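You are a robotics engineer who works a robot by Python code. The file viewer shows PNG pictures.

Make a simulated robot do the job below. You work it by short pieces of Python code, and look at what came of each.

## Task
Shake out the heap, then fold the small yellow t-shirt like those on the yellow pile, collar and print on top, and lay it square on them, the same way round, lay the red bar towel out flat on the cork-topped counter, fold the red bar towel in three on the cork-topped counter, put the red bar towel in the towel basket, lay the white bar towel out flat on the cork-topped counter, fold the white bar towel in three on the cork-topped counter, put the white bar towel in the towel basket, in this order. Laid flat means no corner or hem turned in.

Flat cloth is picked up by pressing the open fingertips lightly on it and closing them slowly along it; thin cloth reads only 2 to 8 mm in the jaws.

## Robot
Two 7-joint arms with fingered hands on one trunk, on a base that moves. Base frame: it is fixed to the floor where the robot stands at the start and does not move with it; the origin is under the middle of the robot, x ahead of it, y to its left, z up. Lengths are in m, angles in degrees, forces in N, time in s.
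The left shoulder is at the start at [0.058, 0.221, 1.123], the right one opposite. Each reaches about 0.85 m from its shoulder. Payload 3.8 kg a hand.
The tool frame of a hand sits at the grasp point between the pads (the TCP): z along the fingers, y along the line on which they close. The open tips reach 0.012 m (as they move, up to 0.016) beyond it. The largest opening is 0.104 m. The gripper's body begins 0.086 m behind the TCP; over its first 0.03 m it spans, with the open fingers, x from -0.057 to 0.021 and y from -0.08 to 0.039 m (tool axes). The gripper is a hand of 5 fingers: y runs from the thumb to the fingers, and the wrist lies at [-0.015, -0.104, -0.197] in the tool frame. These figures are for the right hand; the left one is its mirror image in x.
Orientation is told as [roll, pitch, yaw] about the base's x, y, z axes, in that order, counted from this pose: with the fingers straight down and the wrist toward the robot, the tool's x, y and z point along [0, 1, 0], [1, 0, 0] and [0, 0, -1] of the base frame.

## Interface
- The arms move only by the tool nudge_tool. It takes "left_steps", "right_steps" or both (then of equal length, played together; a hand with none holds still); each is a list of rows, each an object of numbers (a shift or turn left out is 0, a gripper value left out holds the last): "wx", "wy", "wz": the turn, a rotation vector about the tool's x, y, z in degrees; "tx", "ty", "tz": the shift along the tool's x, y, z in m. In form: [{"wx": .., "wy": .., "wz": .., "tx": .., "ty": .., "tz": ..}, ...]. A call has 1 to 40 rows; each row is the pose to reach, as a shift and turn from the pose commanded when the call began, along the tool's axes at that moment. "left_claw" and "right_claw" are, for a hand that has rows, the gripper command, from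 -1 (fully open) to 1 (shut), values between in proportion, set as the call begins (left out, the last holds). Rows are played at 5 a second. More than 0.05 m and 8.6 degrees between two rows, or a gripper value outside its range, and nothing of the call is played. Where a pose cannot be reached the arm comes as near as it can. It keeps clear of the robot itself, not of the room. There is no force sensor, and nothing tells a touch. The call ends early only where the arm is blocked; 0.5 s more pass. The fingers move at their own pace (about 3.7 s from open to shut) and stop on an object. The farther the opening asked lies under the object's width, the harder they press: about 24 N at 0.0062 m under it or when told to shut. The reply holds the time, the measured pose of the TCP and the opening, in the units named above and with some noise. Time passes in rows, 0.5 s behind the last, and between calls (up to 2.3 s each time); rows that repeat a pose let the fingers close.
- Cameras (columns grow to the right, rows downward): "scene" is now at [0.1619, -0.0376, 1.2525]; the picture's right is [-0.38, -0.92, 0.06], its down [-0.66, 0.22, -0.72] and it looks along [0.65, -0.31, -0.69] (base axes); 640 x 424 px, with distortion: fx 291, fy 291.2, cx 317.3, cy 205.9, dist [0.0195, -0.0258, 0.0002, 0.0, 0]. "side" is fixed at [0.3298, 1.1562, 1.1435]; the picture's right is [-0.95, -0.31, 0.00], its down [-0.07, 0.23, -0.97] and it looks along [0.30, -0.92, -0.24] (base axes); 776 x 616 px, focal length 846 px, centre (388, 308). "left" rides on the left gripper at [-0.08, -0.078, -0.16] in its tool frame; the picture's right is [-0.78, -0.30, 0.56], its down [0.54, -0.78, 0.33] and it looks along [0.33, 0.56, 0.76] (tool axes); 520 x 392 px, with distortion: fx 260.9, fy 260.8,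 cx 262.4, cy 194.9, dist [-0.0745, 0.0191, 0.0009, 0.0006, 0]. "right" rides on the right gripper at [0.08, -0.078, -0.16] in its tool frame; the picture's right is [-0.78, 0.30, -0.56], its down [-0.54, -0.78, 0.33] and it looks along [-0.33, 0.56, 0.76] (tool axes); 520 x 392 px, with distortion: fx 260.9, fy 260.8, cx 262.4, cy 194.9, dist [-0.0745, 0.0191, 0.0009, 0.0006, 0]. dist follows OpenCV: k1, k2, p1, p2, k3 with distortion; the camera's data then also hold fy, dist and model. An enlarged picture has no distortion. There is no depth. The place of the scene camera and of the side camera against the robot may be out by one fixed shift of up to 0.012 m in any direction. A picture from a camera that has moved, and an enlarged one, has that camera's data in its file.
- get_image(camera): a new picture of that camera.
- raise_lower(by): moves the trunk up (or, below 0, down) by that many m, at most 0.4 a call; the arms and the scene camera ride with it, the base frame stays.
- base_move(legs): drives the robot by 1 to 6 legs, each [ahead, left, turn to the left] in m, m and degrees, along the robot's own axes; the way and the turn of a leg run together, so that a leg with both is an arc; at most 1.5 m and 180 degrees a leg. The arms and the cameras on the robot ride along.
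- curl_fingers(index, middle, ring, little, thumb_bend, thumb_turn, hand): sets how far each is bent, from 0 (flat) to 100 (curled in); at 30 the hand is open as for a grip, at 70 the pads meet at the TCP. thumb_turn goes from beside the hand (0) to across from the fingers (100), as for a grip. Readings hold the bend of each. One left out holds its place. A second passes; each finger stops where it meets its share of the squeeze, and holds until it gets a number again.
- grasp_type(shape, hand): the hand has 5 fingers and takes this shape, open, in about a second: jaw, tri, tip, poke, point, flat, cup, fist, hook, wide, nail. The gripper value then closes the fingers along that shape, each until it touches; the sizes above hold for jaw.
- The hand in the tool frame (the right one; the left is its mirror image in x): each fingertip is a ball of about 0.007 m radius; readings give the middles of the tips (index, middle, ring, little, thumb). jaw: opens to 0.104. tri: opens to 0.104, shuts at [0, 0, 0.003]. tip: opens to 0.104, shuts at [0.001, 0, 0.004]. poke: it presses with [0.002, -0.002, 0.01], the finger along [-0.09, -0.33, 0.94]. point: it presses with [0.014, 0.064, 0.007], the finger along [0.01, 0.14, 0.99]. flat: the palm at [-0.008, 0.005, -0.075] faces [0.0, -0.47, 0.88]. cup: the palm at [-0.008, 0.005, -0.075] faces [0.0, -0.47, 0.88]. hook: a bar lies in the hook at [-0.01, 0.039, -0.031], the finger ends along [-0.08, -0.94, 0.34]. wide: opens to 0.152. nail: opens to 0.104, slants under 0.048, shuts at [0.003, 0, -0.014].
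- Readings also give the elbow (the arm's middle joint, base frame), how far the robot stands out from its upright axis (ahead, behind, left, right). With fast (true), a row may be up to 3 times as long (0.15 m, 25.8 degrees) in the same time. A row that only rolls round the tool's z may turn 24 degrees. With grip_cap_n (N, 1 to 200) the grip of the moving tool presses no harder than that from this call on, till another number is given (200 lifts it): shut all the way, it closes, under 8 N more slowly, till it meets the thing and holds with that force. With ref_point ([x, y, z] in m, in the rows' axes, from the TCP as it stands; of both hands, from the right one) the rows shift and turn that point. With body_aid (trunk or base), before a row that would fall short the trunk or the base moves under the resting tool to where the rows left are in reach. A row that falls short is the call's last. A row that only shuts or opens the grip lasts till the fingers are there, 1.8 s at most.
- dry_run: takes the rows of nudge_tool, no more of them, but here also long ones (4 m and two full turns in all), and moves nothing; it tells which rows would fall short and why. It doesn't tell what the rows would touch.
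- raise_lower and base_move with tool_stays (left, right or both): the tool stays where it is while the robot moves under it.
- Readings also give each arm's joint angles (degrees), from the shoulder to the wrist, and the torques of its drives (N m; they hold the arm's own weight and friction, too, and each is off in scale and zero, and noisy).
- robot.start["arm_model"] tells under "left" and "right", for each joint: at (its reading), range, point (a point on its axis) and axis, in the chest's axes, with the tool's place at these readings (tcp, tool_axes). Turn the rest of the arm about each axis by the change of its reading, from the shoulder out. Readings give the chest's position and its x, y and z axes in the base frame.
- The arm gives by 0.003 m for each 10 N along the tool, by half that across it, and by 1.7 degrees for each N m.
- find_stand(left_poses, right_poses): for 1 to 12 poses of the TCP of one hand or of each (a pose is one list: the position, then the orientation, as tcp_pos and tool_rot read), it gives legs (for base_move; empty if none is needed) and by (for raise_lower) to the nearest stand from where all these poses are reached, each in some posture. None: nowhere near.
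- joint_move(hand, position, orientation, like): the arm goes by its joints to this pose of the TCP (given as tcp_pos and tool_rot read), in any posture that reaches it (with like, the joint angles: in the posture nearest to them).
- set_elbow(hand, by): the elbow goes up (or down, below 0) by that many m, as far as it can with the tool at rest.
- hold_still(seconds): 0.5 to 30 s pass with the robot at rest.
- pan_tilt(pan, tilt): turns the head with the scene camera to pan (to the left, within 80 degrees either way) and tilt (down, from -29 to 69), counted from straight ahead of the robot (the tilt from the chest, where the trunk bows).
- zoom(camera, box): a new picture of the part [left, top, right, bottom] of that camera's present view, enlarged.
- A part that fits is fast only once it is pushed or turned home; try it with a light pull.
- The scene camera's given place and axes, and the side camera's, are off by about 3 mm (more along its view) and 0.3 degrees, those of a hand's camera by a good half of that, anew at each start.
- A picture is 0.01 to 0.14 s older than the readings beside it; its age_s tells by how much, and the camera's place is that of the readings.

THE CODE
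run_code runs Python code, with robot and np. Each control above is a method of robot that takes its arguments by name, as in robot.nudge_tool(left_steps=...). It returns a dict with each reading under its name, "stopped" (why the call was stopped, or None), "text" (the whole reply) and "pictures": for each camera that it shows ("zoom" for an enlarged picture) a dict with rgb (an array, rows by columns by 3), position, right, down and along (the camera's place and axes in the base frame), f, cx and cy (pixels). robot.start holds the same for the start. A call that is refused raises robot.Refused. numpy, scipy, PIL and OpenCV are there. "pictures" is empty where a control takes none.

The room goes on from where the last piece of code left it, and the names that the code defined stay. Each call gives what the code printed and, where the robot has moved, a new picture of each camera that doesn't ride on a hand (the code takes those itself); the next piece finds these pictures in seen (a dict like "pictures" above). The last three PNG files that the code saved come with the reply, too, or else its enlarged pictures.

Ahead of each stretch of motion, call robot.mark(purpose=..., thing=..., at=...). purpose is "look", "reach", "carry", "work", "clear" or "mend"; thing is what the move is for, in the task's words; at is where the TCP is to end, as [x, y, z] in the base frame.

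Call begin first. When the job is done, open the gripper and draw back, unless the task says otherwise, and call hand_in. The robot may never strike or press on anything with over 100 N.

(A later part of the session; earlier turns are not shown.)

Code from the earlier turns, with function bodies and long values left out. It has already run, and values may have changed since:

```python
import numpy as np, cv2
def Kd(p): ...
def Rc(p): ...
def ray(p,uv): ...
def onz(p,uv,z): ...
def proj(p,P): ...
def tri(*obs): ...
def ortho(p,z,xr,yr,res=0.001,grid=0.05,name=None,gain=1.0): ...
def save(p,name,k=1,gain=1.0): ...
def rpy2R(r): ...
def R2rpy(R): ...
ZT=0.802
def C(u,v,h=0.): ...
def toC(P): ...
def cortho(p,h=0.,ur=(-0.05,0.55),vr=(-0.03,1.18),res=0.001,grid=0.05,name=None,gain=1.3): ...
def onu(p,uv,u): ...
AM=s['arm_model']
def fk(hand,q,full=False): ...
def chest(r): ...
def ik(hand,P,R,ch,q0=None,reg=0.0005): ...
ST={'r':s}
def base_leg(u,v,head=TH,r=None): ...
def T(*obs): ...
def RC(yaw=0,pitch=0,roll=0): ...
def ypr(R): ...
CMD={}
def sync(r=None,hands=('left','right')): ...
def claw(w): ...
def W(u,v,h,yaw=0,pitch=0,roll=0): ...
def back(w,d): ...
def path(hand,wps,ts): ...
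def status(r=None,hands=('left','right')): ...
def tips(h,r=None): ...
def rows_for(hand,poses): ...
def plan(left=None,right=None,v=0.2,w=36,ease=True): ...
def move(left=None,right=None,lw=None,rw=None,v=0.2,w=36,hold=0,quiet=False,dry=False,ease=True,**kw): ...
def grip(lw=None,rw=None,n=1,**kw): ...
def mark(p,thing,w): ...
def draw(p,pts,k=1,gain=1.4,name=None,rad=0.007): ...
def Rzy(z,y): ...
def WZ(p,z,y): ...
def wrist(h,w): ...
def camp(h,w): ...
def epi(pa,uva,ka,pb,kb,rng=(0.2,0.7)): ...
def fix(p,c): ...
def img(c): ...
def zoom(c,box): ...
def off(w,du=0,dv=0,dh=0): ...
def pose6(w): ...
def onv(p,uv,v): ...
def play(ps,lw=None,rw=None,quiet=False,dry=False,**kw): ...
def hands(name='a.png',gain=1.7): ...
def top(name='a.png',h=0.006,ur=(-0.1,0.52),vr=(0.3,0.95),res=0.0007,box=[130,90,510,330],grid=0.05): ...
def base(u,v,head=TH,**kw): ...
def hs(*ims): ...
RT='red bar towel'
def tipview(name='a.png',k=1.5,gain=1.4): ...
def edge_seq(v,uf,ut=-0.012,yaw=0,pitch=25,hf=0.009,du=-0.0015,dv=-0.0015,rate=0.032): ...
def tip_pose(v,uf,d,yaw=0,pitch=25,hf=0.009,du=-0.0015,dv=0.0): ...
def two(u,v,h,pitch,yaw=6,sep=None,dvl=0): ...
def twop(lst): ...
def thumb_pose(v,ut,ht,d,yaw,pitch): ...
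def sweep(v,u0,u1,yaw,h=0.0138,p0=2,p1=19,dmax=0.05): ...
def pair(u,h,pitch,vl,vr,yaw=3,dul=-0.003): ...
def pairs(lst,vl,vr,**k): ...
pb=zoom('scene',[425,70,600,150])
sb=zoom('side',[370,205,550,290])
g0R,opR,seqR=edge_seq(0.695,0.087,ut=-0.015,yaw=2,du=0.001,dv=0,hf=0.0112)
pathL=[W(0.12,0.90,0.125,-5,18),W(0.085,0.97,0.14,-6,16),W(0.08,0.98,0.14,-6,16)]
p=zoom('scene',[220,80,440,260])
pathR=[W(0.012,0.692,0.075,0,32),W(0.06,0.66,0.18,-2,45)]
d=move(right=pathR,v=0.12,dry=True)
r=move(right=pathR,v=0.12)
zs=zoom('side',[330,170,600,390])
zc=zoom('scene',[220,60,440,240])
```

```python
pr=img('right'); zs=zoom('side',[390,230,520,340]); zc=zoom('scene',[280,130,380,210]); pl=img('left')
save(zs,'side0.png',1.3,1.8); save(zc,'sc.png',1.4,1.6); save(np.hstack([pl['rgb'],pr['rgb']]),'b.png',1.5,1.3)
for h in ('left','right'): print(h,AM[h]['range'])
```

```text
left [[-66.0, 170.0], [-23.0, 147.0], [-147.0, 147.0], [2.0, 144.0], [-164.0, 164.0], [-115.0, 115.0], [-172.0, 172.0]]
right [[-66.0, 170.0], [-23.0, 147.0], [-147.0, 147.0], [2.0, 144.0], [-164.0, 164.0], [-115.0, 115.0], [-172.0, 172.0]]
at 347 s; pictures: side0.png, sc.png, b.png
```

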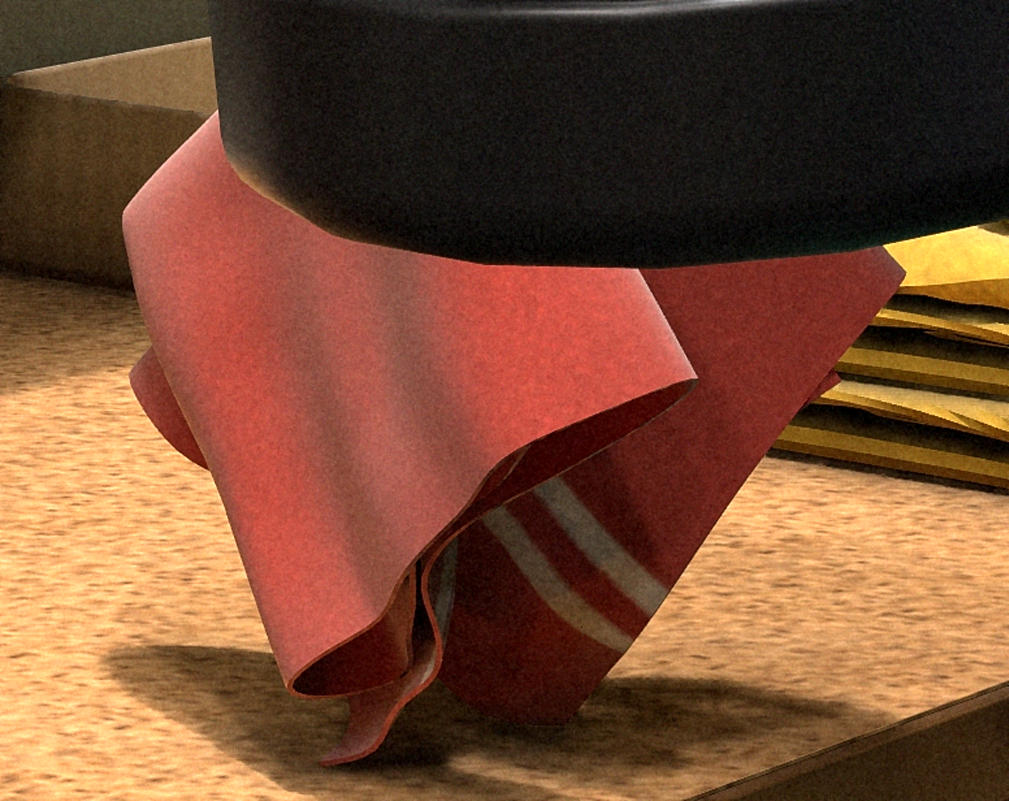

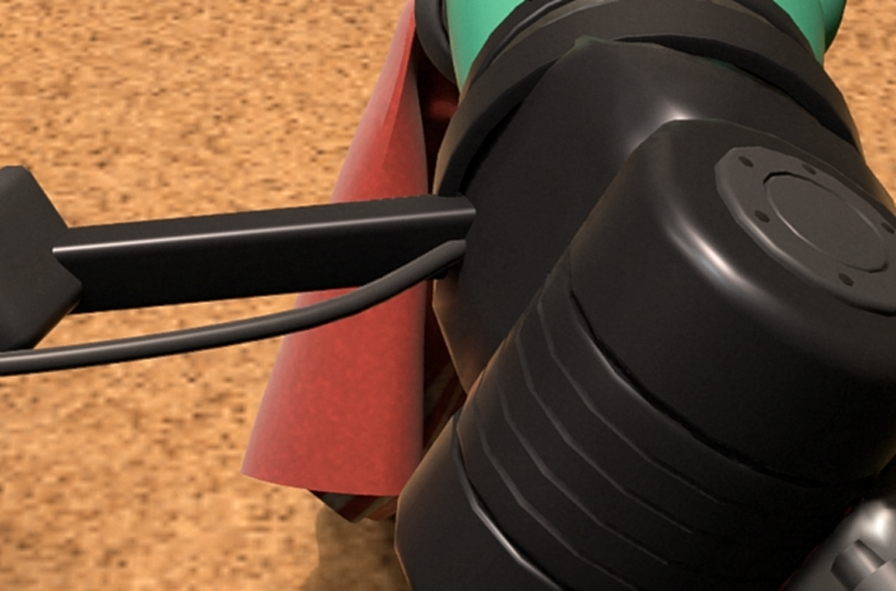

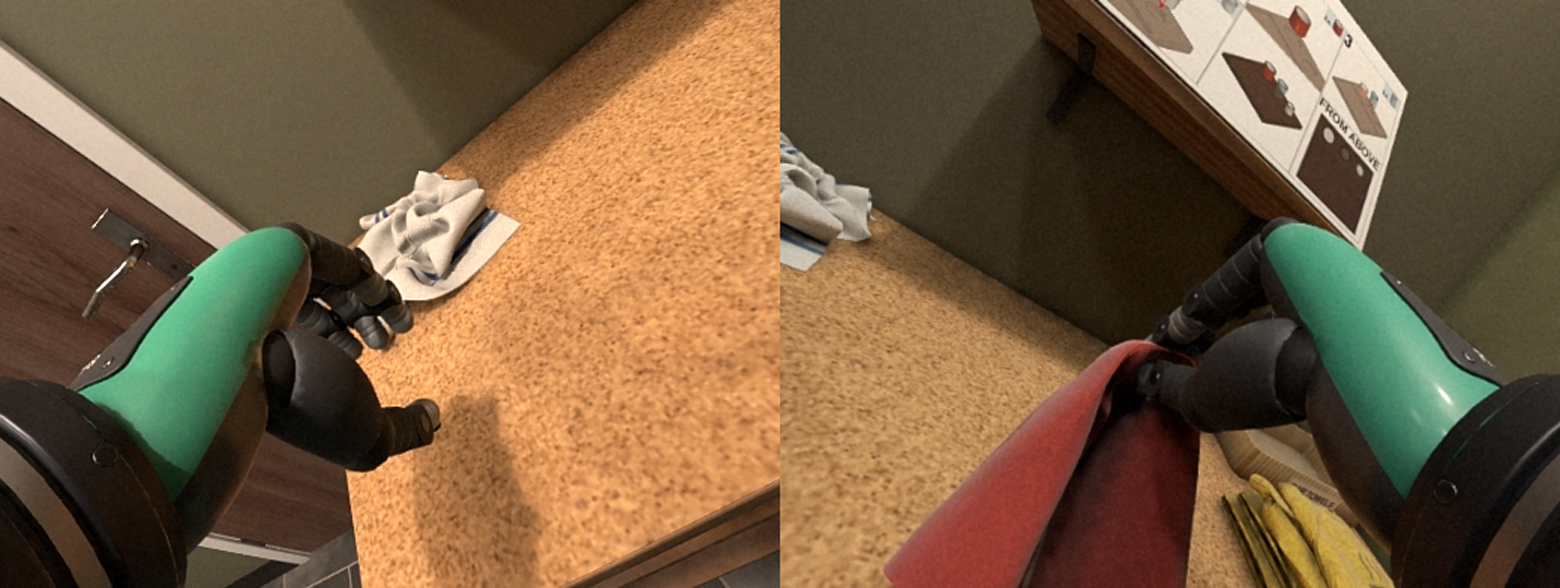

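```python
print('L near corner',T((zs,(696,378),1.3),(zc,(385,494),1.4)))
print('L near corner alt',T((zs,(696,378),1.3),(zc,(330,490),1.4)))
print('L outer',T((zs,(530,443),1.3),(zc,(243,472),1.4)),T((pr,(887-780,568),1.5),(zc,(243,472),1.4)),T((zs,(600,402),1.3),(zc,(243,472),1.4)))
print('bottom corner',toC(onz(zs,(322/1.3,763/1.3),ZT+0.01)),toC(onz(zs,(322/1.3,763/1.3),ZT+0.02)))
# ray of the right wing's near corner in the side view, cut at some v
for nm,px in (('R near',(905,272)),('R far',(560,725)),('L far loop',(288,688)),('far mid',(123,215))):
    a=toC(onz(zs,(px[0]/1.3,px[1]/1.3),ZT+0.0)); c=toC(np.array(zs['position']))
    print(nm,[ (c+(a-c)*(v-c[1])/(a[1]-c[1])).round(3).tolist() for v in (0.62,0.66,0.70)])
```

```text
L near corner (array([-0.0183,  0.6893,  0.0968]), [0.0013, 0.0013])
L near corner alt (array([-0.0243,  0.7012,  0.1011]), [0.0036, 0.0036])
L outer (array([-0.0028,  0.7225,  0.0877]), [0.0019, 0.0019]) (array([0.0031, 0.7245, 0.0831]), [0.0014, 0.0014]) (array([-0.0162,  0.7211,  0.0987]), [0.0037, 0.0037])
bottom corner [0.0544 0.7102 0.01  ] [0.0322 0.7387 0.02  ]
R near [[-0.022, 0.62, 0.107], [-0.047, 0.66, 0.116], [-0.073, 0.7, 0.125]]
R far [[0.061, 0.62, -0.002], [0.032, 0.66, 0.012], [0.003, 0.7, 0.025]]
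L far loop [[0.134, 0.62, -0.006], [0.103, 0.66, 0.007], [0.071, 0.7, 0.021]]
far mid [[0.182, 0.62, 0.094], [0.149, 0.66, 0.104], [0.116, 0.7, 0.113]]
at 347 s; pictures: none, as the robot has not moved
```

```python
zg=np.array([0.97,-0.17,-0.08]); yg=np.array([0.17,0.83,0.53])
Pg=np.array([0.014,0.700,0.110])
gW=WZ(Pg,zg,yg)
zu=zg/np.linalg.norm(zg)
pre=WZ(Pg-0.065*zu,zg,yg)
mid=WZ((-0.035,0.84,0.105),[0.85,-0.25,-0.45],[0.5,0.5,0.7])
for nm,w in (('mid',mid),('pre',pre),('g',gW)): print(nm,toC(w[0]).round(3),'cam',camp('left',w).round(3),'wrist',wrist('left',w).round(3))
print('R cam',camp('right',CMD['right']),wrist('right',CMD['right']))
d=move(left=[mid,pre,gW],v=0.15,dry=True); print(d['text'][:600])
```

```text
mid [-0.035  0.84   0.105] cam [-0.208  0.775  0.168] wrist [-0.258  0.85   0.113]
pre [-0.05   0.711  0.115] cam [-0.224  0.631  0.154] wrist [-0.262  0.667  0.064]
g [0.014 0.7   0.11 ] cam [-0.16   0.62   0.149] wrist [-0.199  0.656  0.058]
R cam [-0.1054  0.7458  0.238 ] [-0.1532  0.6524  0.2458]
dry 17 rows: every row is in reach
left 
every row is in reach
left fingertips at the last pose, as now bent (base frame): [[0.609, 0.02, 0.931], [0.614, 0.027, 0.916], [0.614, 0.037, 0.903], [0.609, 0.053, 0.891], [0.586, -0.012, 0.899]]
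at 347 s; pictures: scene, side
```

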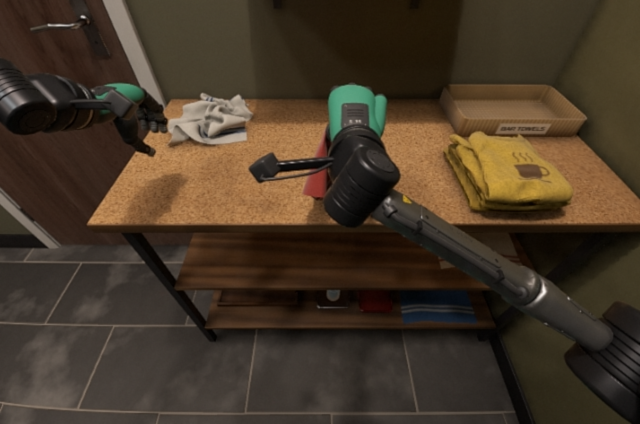

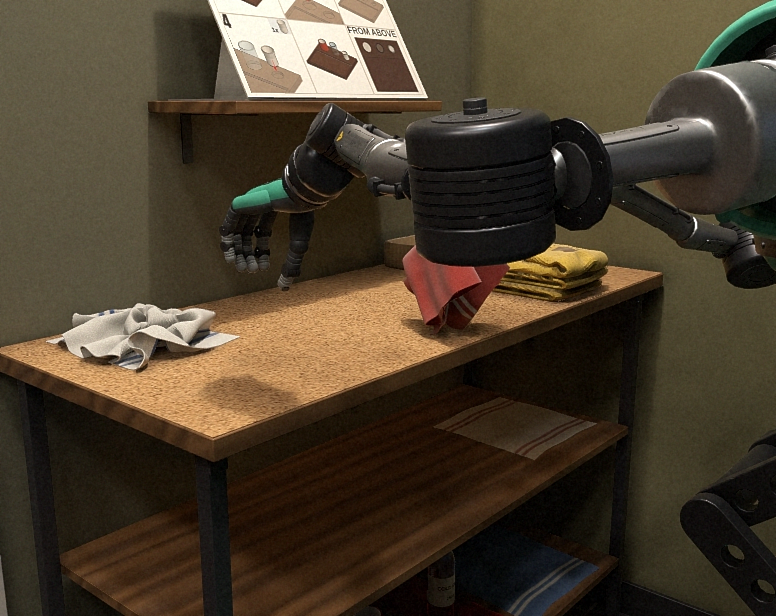

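```python
mark('mend',RT,gW)
r=move(left=[mid,pre],lw=0.07,v=0.16)
tl=tips('left'); print(tl)
pl=img('left')
fut=[tuple(t+0.065*zu) for t in tl[[0,1,2,4]]]
draw(pl,fut+[(-0.018,0.689,0.097)],k=2,gain=1.4,name='b.png')
zs=zoom('side',[370,190,600,370]); draw(zs,fut,k=1.3,gain=1.7,name='side0.png')
zc=zoom('scene',[220,80,420,260]); draw(zc,fut,k=1.4,gain=1.4,name='sc.png')
```

```text
t 349.9
left tcp [-0.0505  0.7111  0.1153] ypr [ 77.4  31.7 -84.7] err [-0.6  0.2  0. ] open 0.0715 elb [-0.35  0.98  0.07] q [34, 19, -76, 107, -77, -98, 145]
[[-0.0391  0.742   0.1423]
 [-0.0383  0.7509  0.1278]
 [-0.0415  0.7613  0.1144]
 [-0.0537  0.7737  0.1039]
 [-0.0562  0.6747  0.0928]]
at 350 s; pictures: scene, side, b.png, side0.png, sc.png
```

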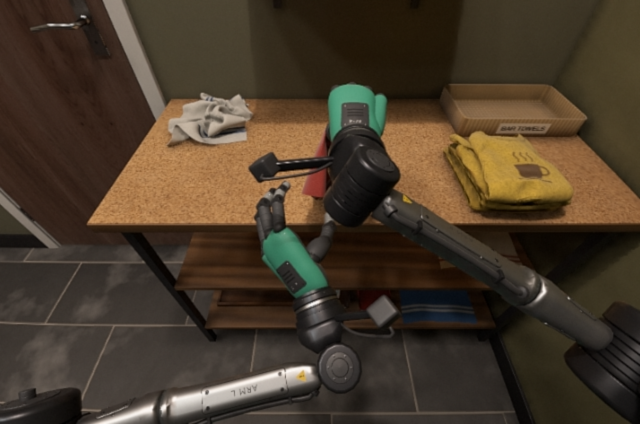

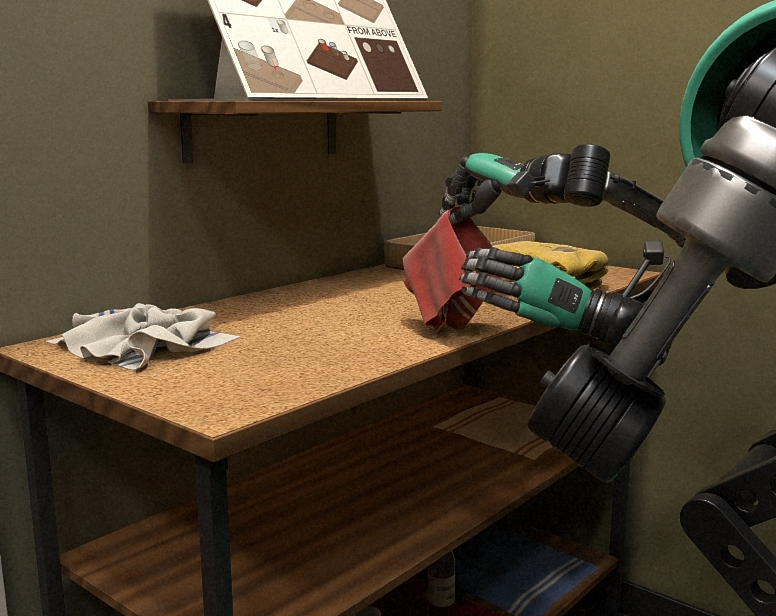

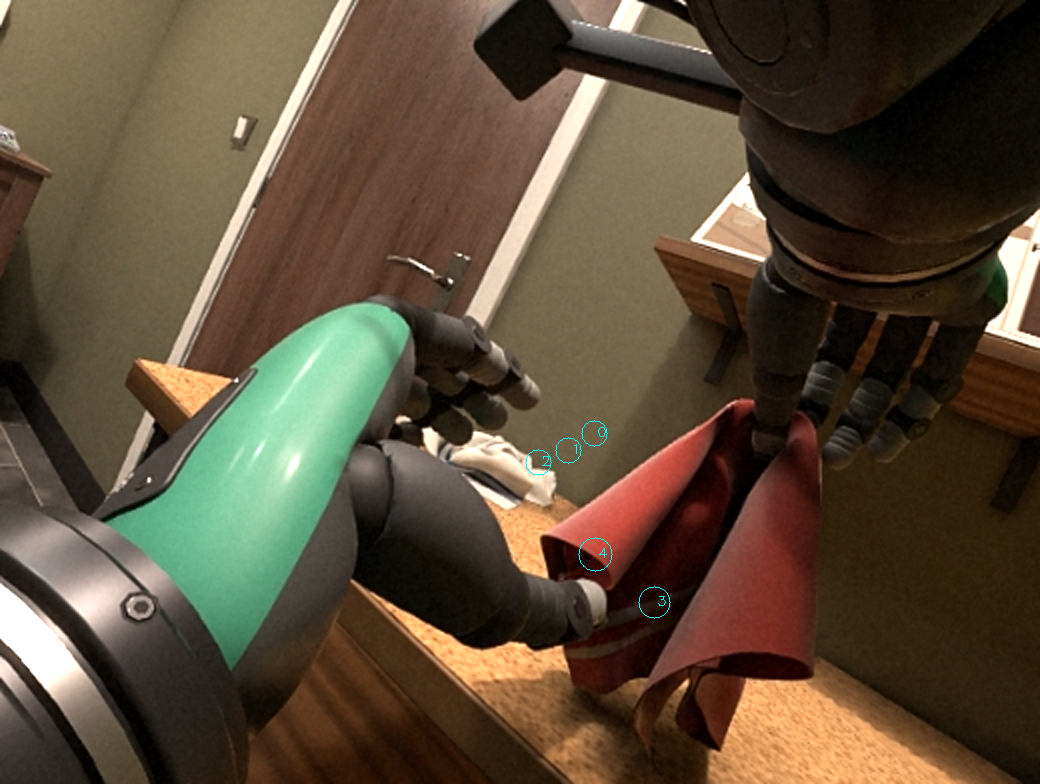

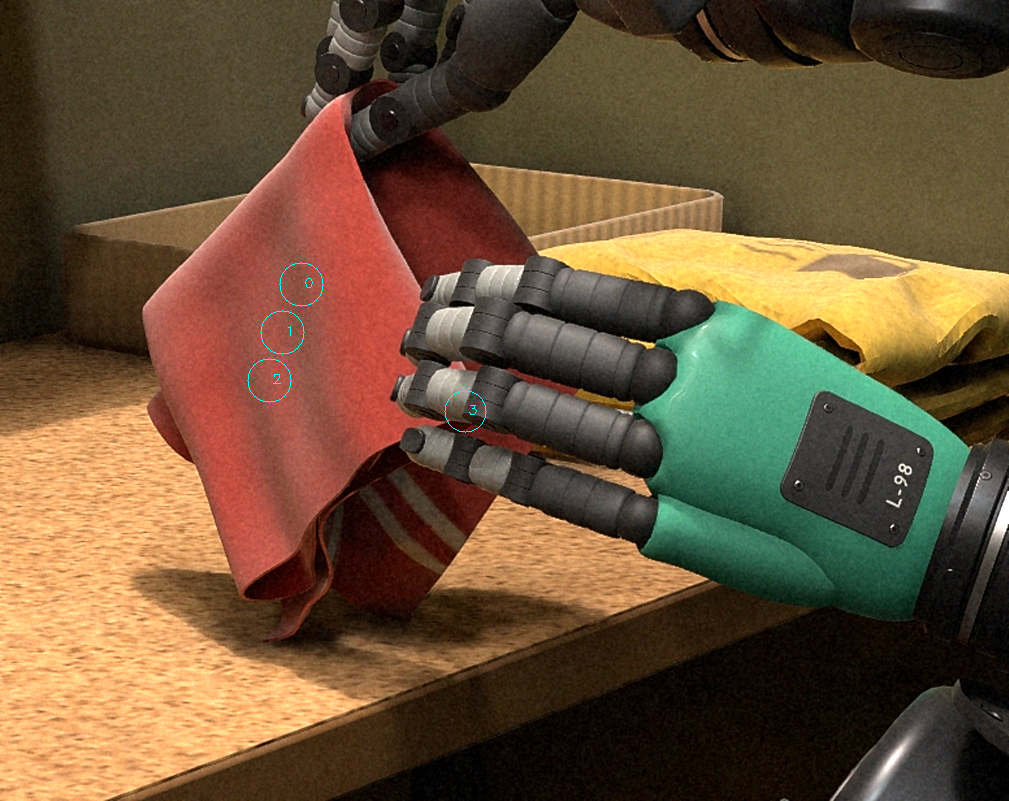

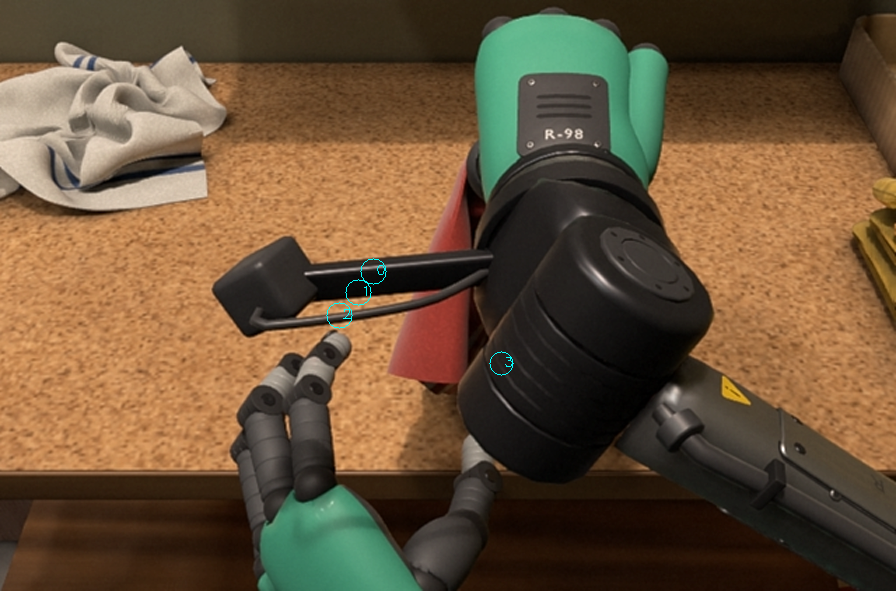

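```python
Pg=np.array([0.014,0.699,0.112]); gW=WZ(Pg,zg,yg)
r=move(left=[gW],v=0.09)
r=play({'left':[gW]*10},lw=0)
print(tips('left'))
save(zoom('left',[180,140,440,392]),'b.png',1.8,1.5)
save(zoom('side',[370,190,600,370]),'side0.png',1.3,1.7)
```

```text
t 351.5
left tcp [0.0141 0.6988 0.1125] ypr [ 77.2  31.7 -84.7] err [-0.  -0.3  0.5] open 0.0715 elb [-0.32  0.96  0.07] q [39, 14, -72, 95, -73, -92, 148]
t 355.2
left tcp [0.0139 0.6989 0.1124] ypr [ 77.2  31.7 -84.7] err [-0.1 -0.1  0.4] open 0.0 elb [-0.32  0.96  0.07] q [39, 14, -72, 96, -73, -92, 148]
[[0.0187 0.6979 0.1191]
 [0.0195 0.7041 0.1066]
 [0.0163 0.7135 0.0888]
 [0.0029 0.7247 0.0794]
 [0.0152 0.6888 0.1075]]
at 356 s; pictures: scene, side, b.png, side0.png
```

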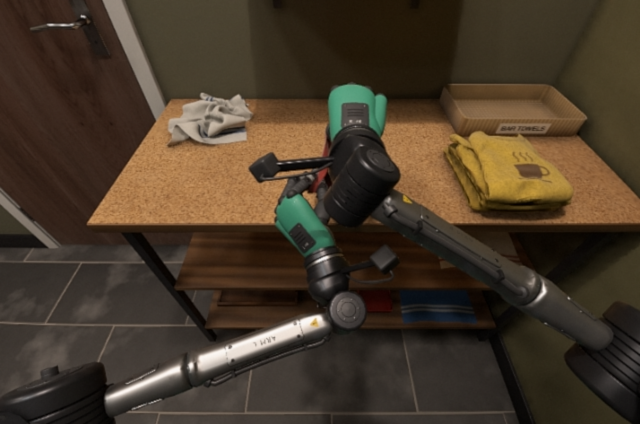

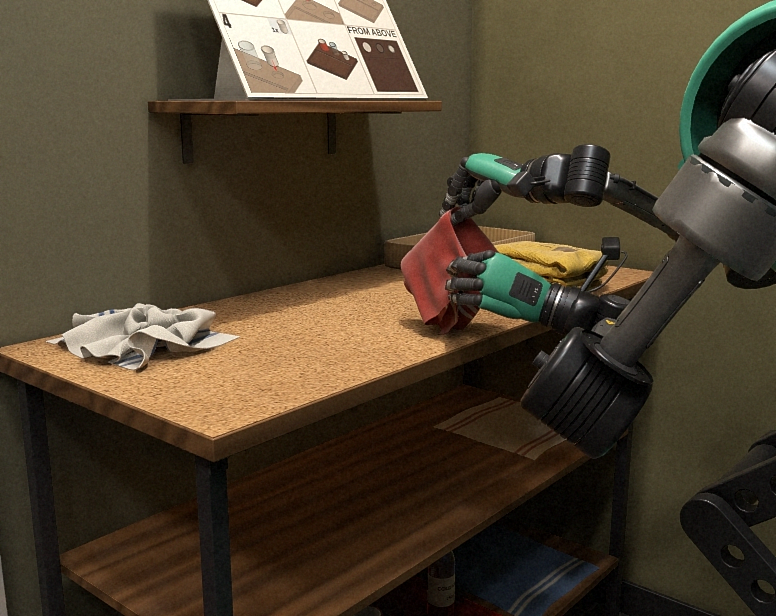

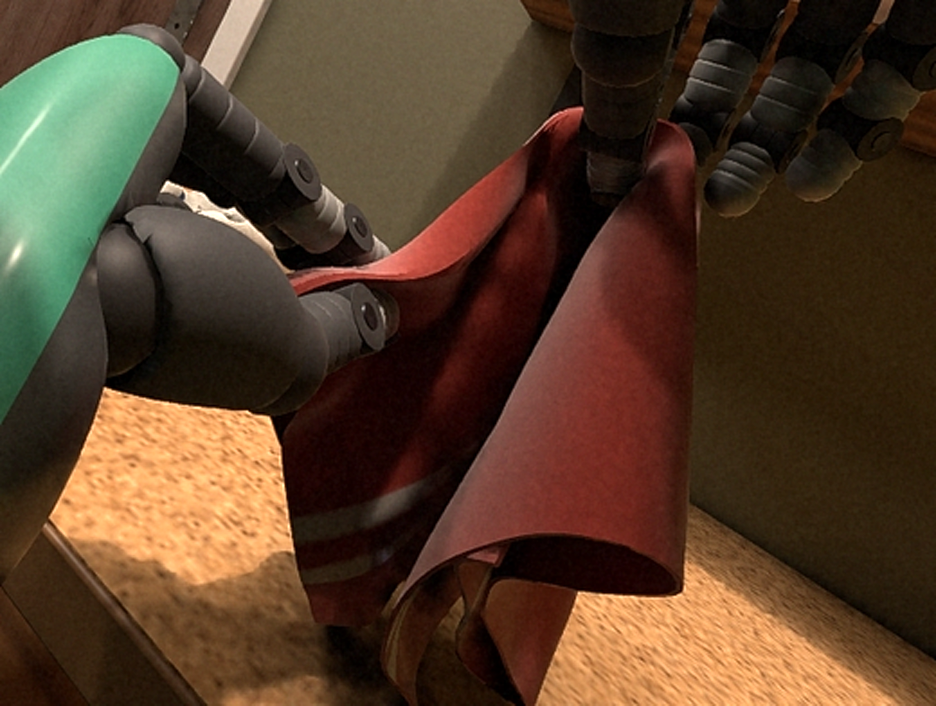

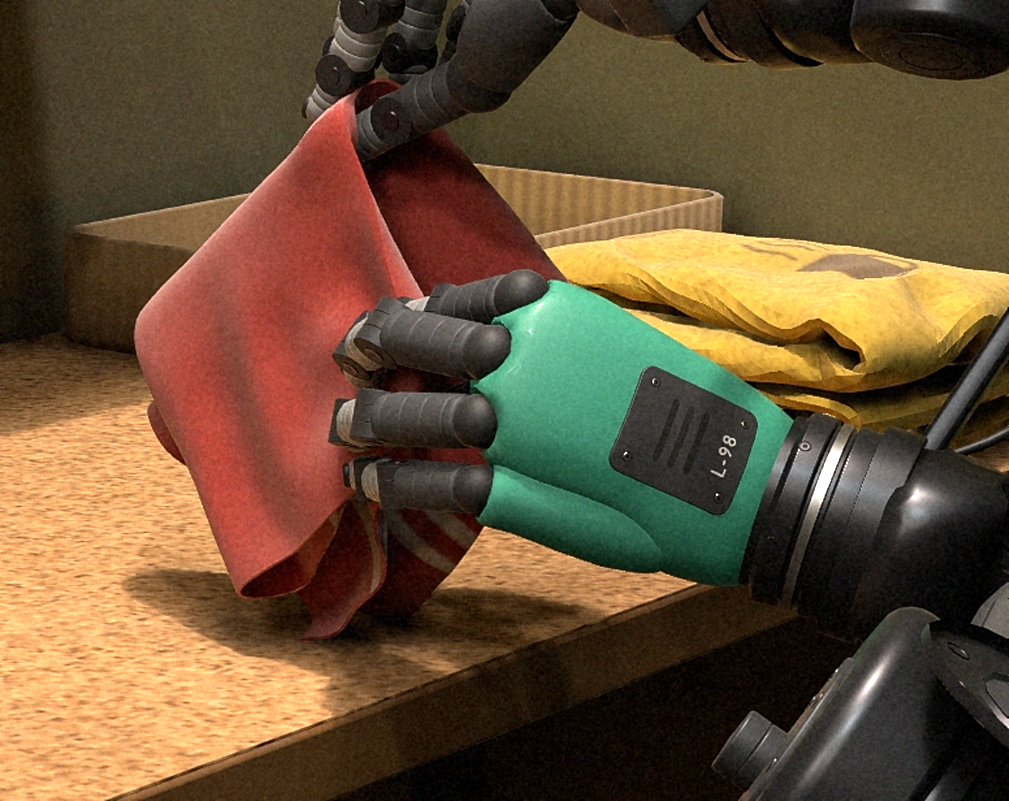

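```python
def segd(p,a,b):
    t=np.clip((p-a)@(b-a)/((b-a)@(b-a)),0,1); return np.linalg.norm(p-(a+t*(b-a)))
def clearance(ps):
    out=[]
    for l,r_ in zip(ps['left'],ps['right']):
        cl,cr,wl,wr=camp('left',l),camp('right',r_),wrist('left',l),wrist('right',r_)
        out.append([np.linalg.norm(l[0]-r_[0]),segd(cl,cr,wr),segd(cr,cl,wl),np.linalg.norm(wl-wr)])
    return np.array(out).round(3)
pR=[W(0.075,0.645,0.198,-1,42),W(0.125,0.62,0.195,0,36)]
pL=[W(0.052,0.722,0.150,-36,74),W(0.122,0.717,0.190,-42,40)]
print(clearance(plan(pL,pR,0.12)))
d=move(left=pL,right=pR,v=0.12,dry=True); print(d['text'][:330].split('\n')[0])
```

```text
[[0.092 0.112 0.169 0.203]
 [0.094 0.132 0.179 0.223]
 [0.095 0.149 0.186 0.238]
 [0.095 0.163 0.19  0.251]
 [0.095 0.173 0.192 0.261]
 [0.095 0.18  0.192 0.268]
 [0.095 0.183 0.19  0.274]
 [0.094 0.183 0.187 0.278]
 [0.094 0.18  0.181 0.281]
 [0.093 0.175 0.175 0.282]
 [0.093 0.168 0.168 0.284]
 [0.093 0.16  0.16  0.285]
 [0.094 0.152 0.152 0.286]
 [0.094 0.14  0.14  0.284]
 [0.094 0.125 0.125 0.28 ]
 [0.094 0.108 0.108 0.275]
 [0.094 0.091 0.091 0.271]
 [0.096 0.077 0.077 0.268]
 [0.097 0.071 0.071 0.267]]
dry 19 rows: every row is in reach
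left 
every row is in reach
at 356 s; pictures: scene, side
```

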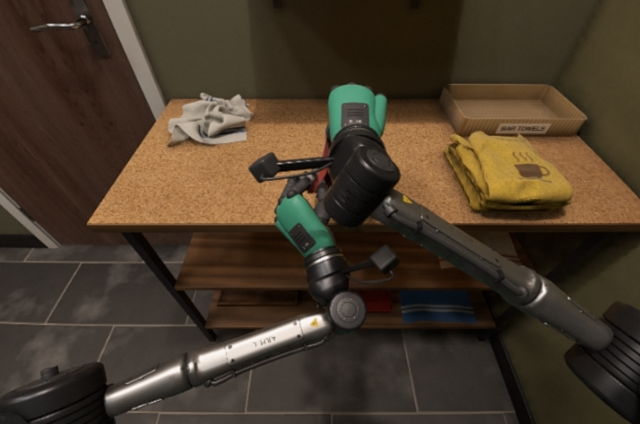

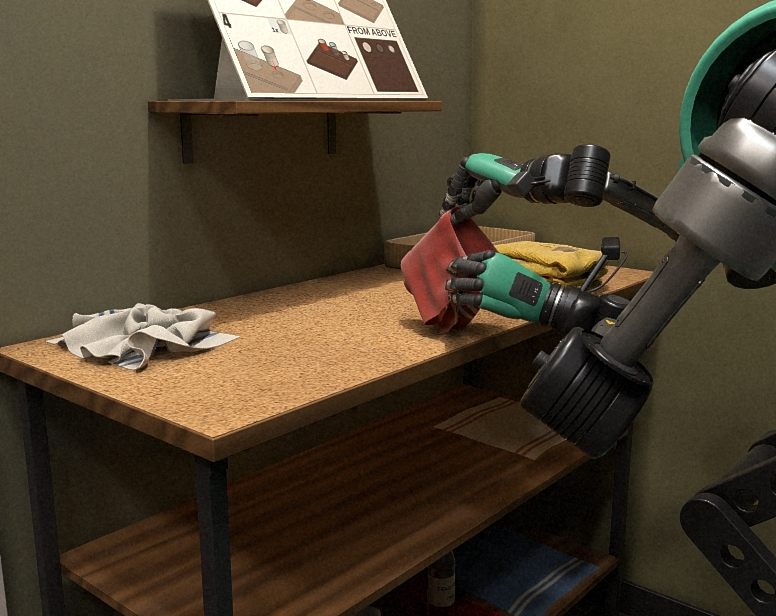

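```python
mark('mend',RT,pR[-1])
r=move(left=pL,right=pR,v=0.12,w=38)
save(np.hstack([img('left')['rgb'],img('right')['rgb']]),'b.png',1.5,1.3)
zs=zoom('side',[300,170,560,380]); save(zs,'side0.png',1.3,1.6)
zc=zoom('scene',[220,60,440,240]); save(zc,'sc.png',1.5,1.4)
```

```text
t 360.3
left tcp [0.1219 0.7161 0.1909] ypr [-41.9  40.2   0. ] err [-0.5 -0.7  0.9] open 0.0 elb [-0.24  1.09  0.37] q [113, 42, -116, 97, -15, -10, 116]
right tcp [0.1245 0.6205 0.1955] ypr [ 0.2 35.9  0.1] err [-0.3  0.6  0.5] open 0.0 elb [-0.26  0.36  0.16] q [59, 27, -47, 106, -1, -71, 53]
at 362 s; pictures: scene, side, b.png, side0.png, sc.png
```

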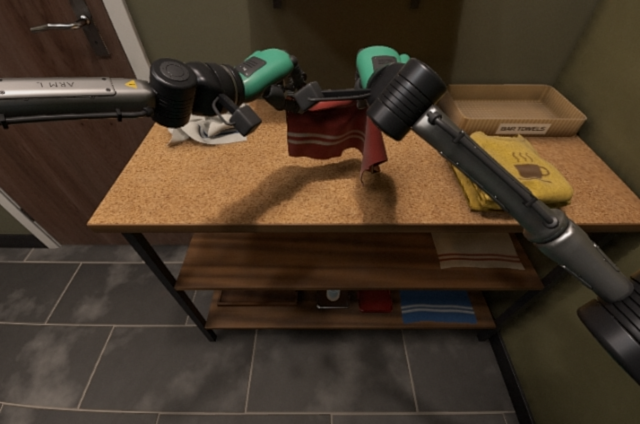

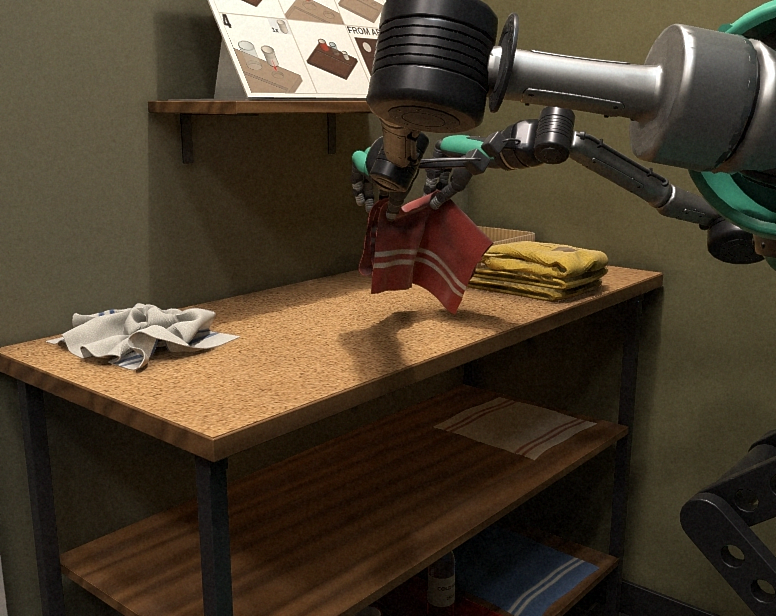

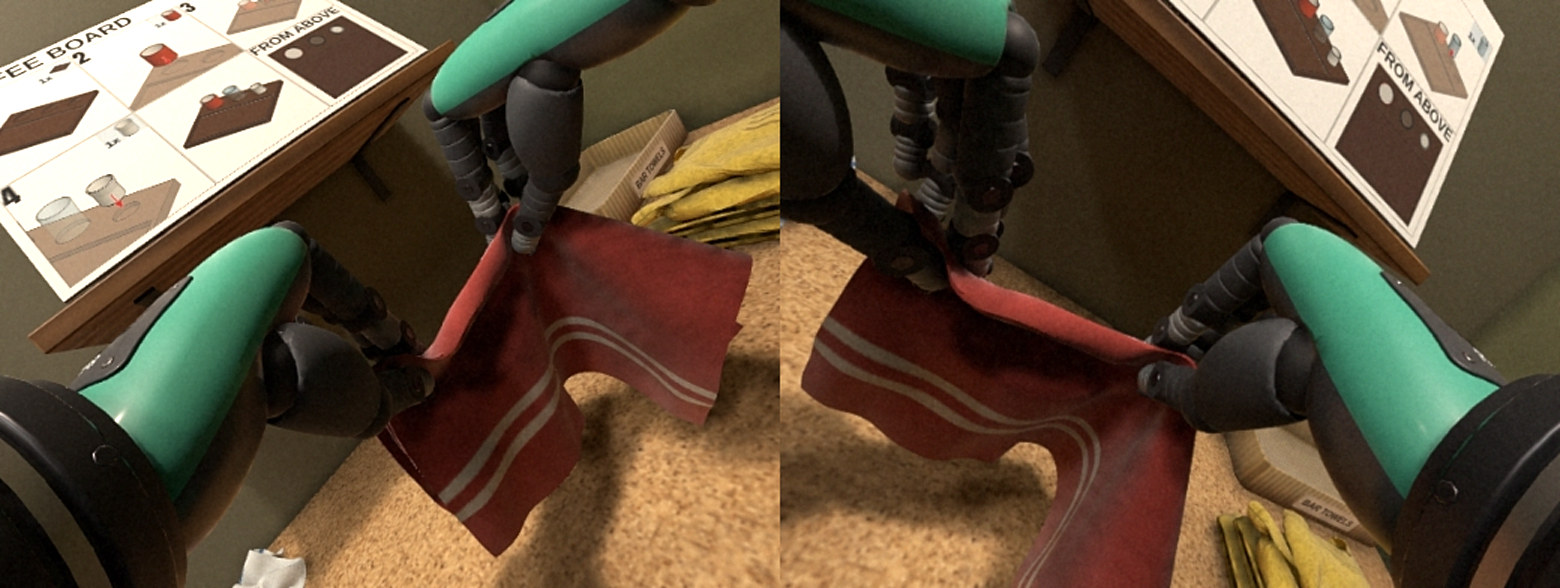

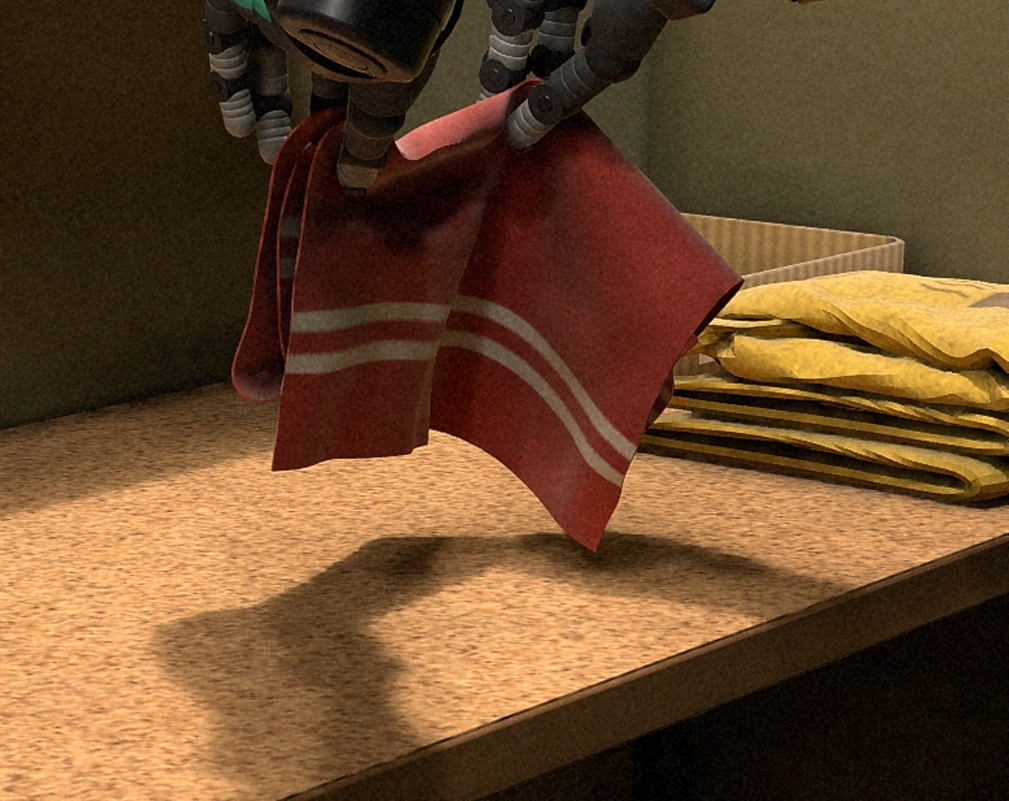

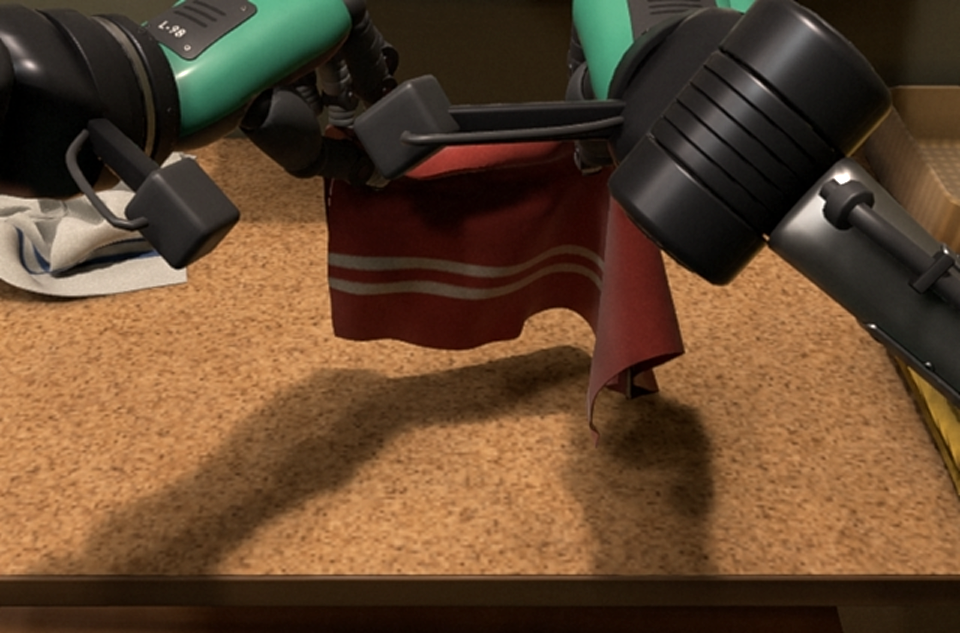

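```python
wp=[(0.128,0.645,0.160,10,36),(0.120,0.700,0.125,14,35),(0.078,0.735,0.082,12,33),(0.028,0.755,0.042,7,30),(-0.008,0.760,0.020,3,27)]
pR=[W(*x) for x in wp]; pL=[W(x[0]-0.003,x[1]+0.097,x[2]-0.002,-40,x[4]+3) for x in wp]
print(clearance(plan(pL,pR,0.1)).min(0))
d=move(left=pL,right=pR,v=0.1,dry=True); print(d['text'][:330].split('\n')[0])
assert 'every row' in d['text']
mark('mend',RT,pR[-1])
r=move(left=pL,right=pR,v=0.1)
save(np.hstack([img('left')['rgb'],img('right')['rgb']]),'b.png',1.5,1.3)
zs=zoom('side',[270,240,530,420]); save(zs,'side0.png',1.3,1.6)
zc=zoom('scene',[190,120,410,280]); save(zc,'sc.png',1.5,1.4)
```

```text
[0.097 0.063 0.063 0.258]
dry 16 rows: every row is in reach
left 
every row is in reach
t 365.2
left tcp [-0.0114  0.8558  0.0193] ypr [-40.2  30.2   0.2] err [-0.8 -1.   1.3] open 0.0 elb [-0.37  1.19  0.28] q [80, 73, -101, 115, -28, -7, 102]
right tcp [-0.009   0.7598  0.0216] ypr [ 2.9 27.4  0.4] err [-1.   0.2  1.6] open 0.0 elb [-0.32  0.44  0.08] q [39, 12, -63, 106, -25, -77, 64]
at 365 s; pictures: scene, side, b.png, side0.png, sc.png
```

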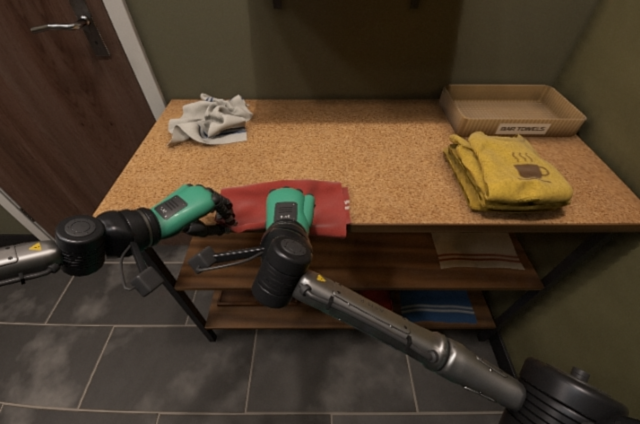

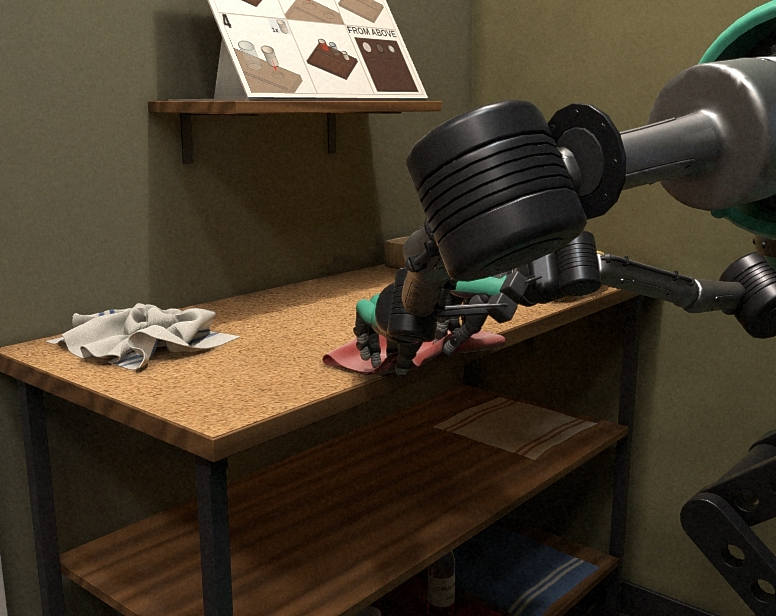

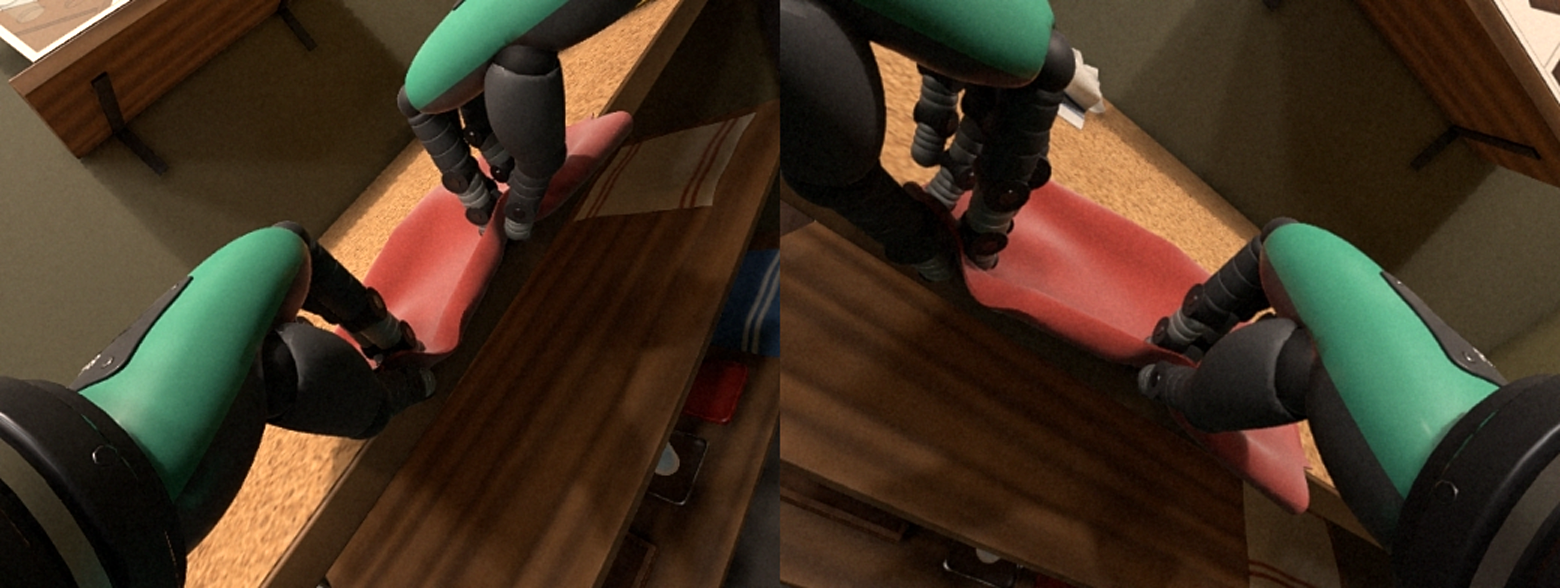

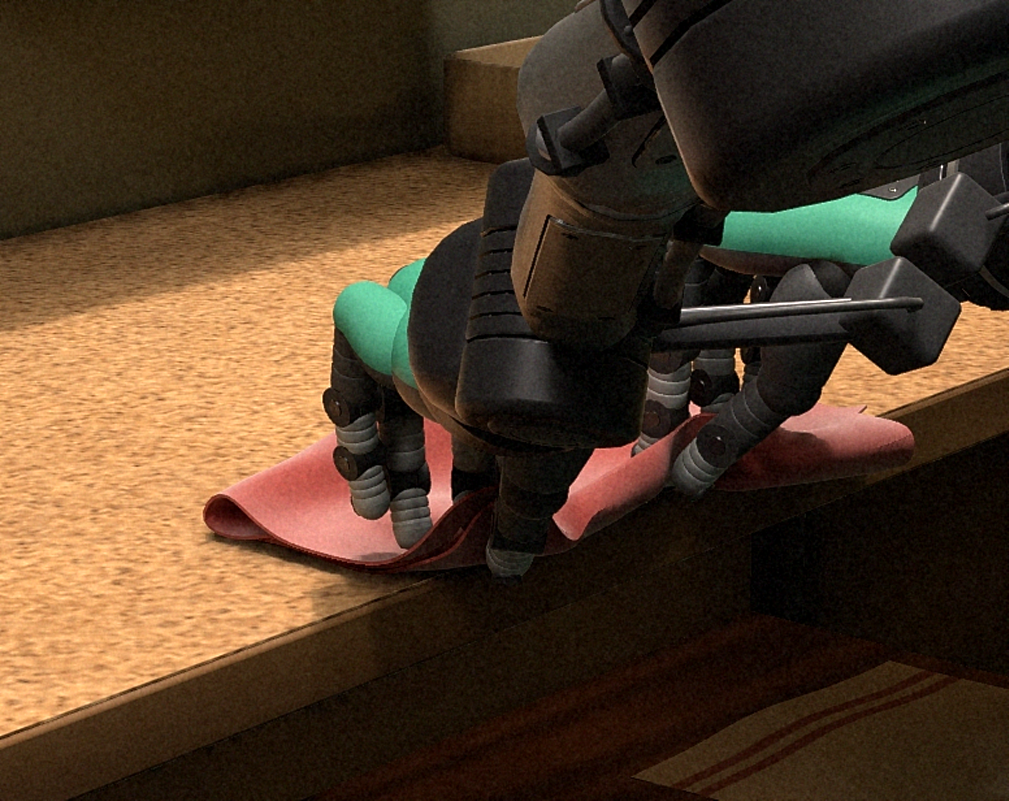

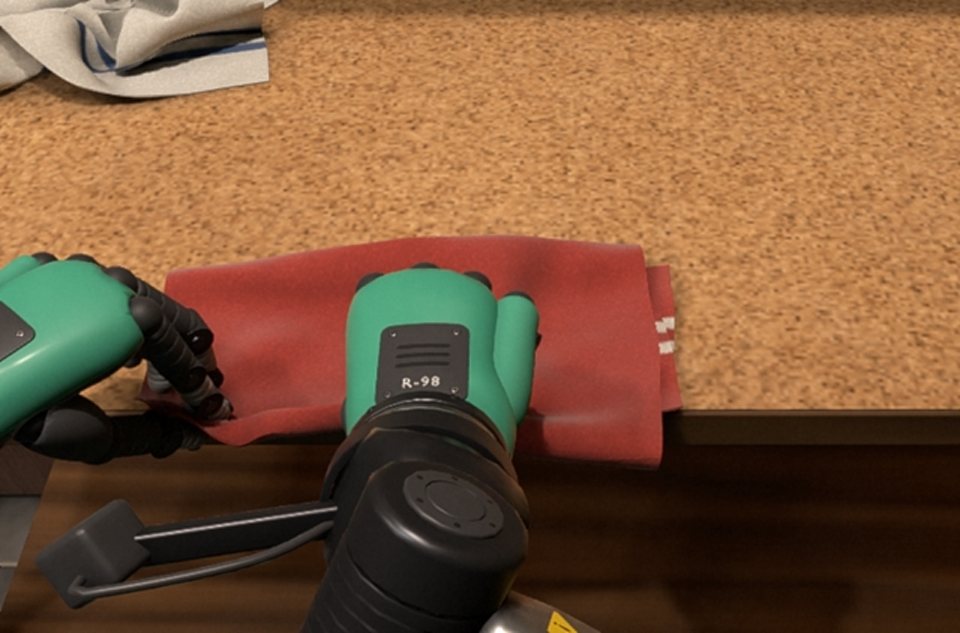

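```python
zc=zoom('scene',[200,160,380,260]); cortho(zc,0.006,ur=(-0.08,0.18),vr=(0.56,0.94),res=0.0004,grid=0.02,name='a.png')
save(zoom('right',[230,230,400,380]),'b.png',1.8,1.5)
# basket rim from the scene camera
cortho(zoom('scene',[425,70,600,150]),0.06,ur=(0.22,0.56),vr=(-0.06,0.40),res=0.0005,grid=0.02,name='c.png')
```

```text
at 365 s; pictures: a.png, b.png, c.png
```

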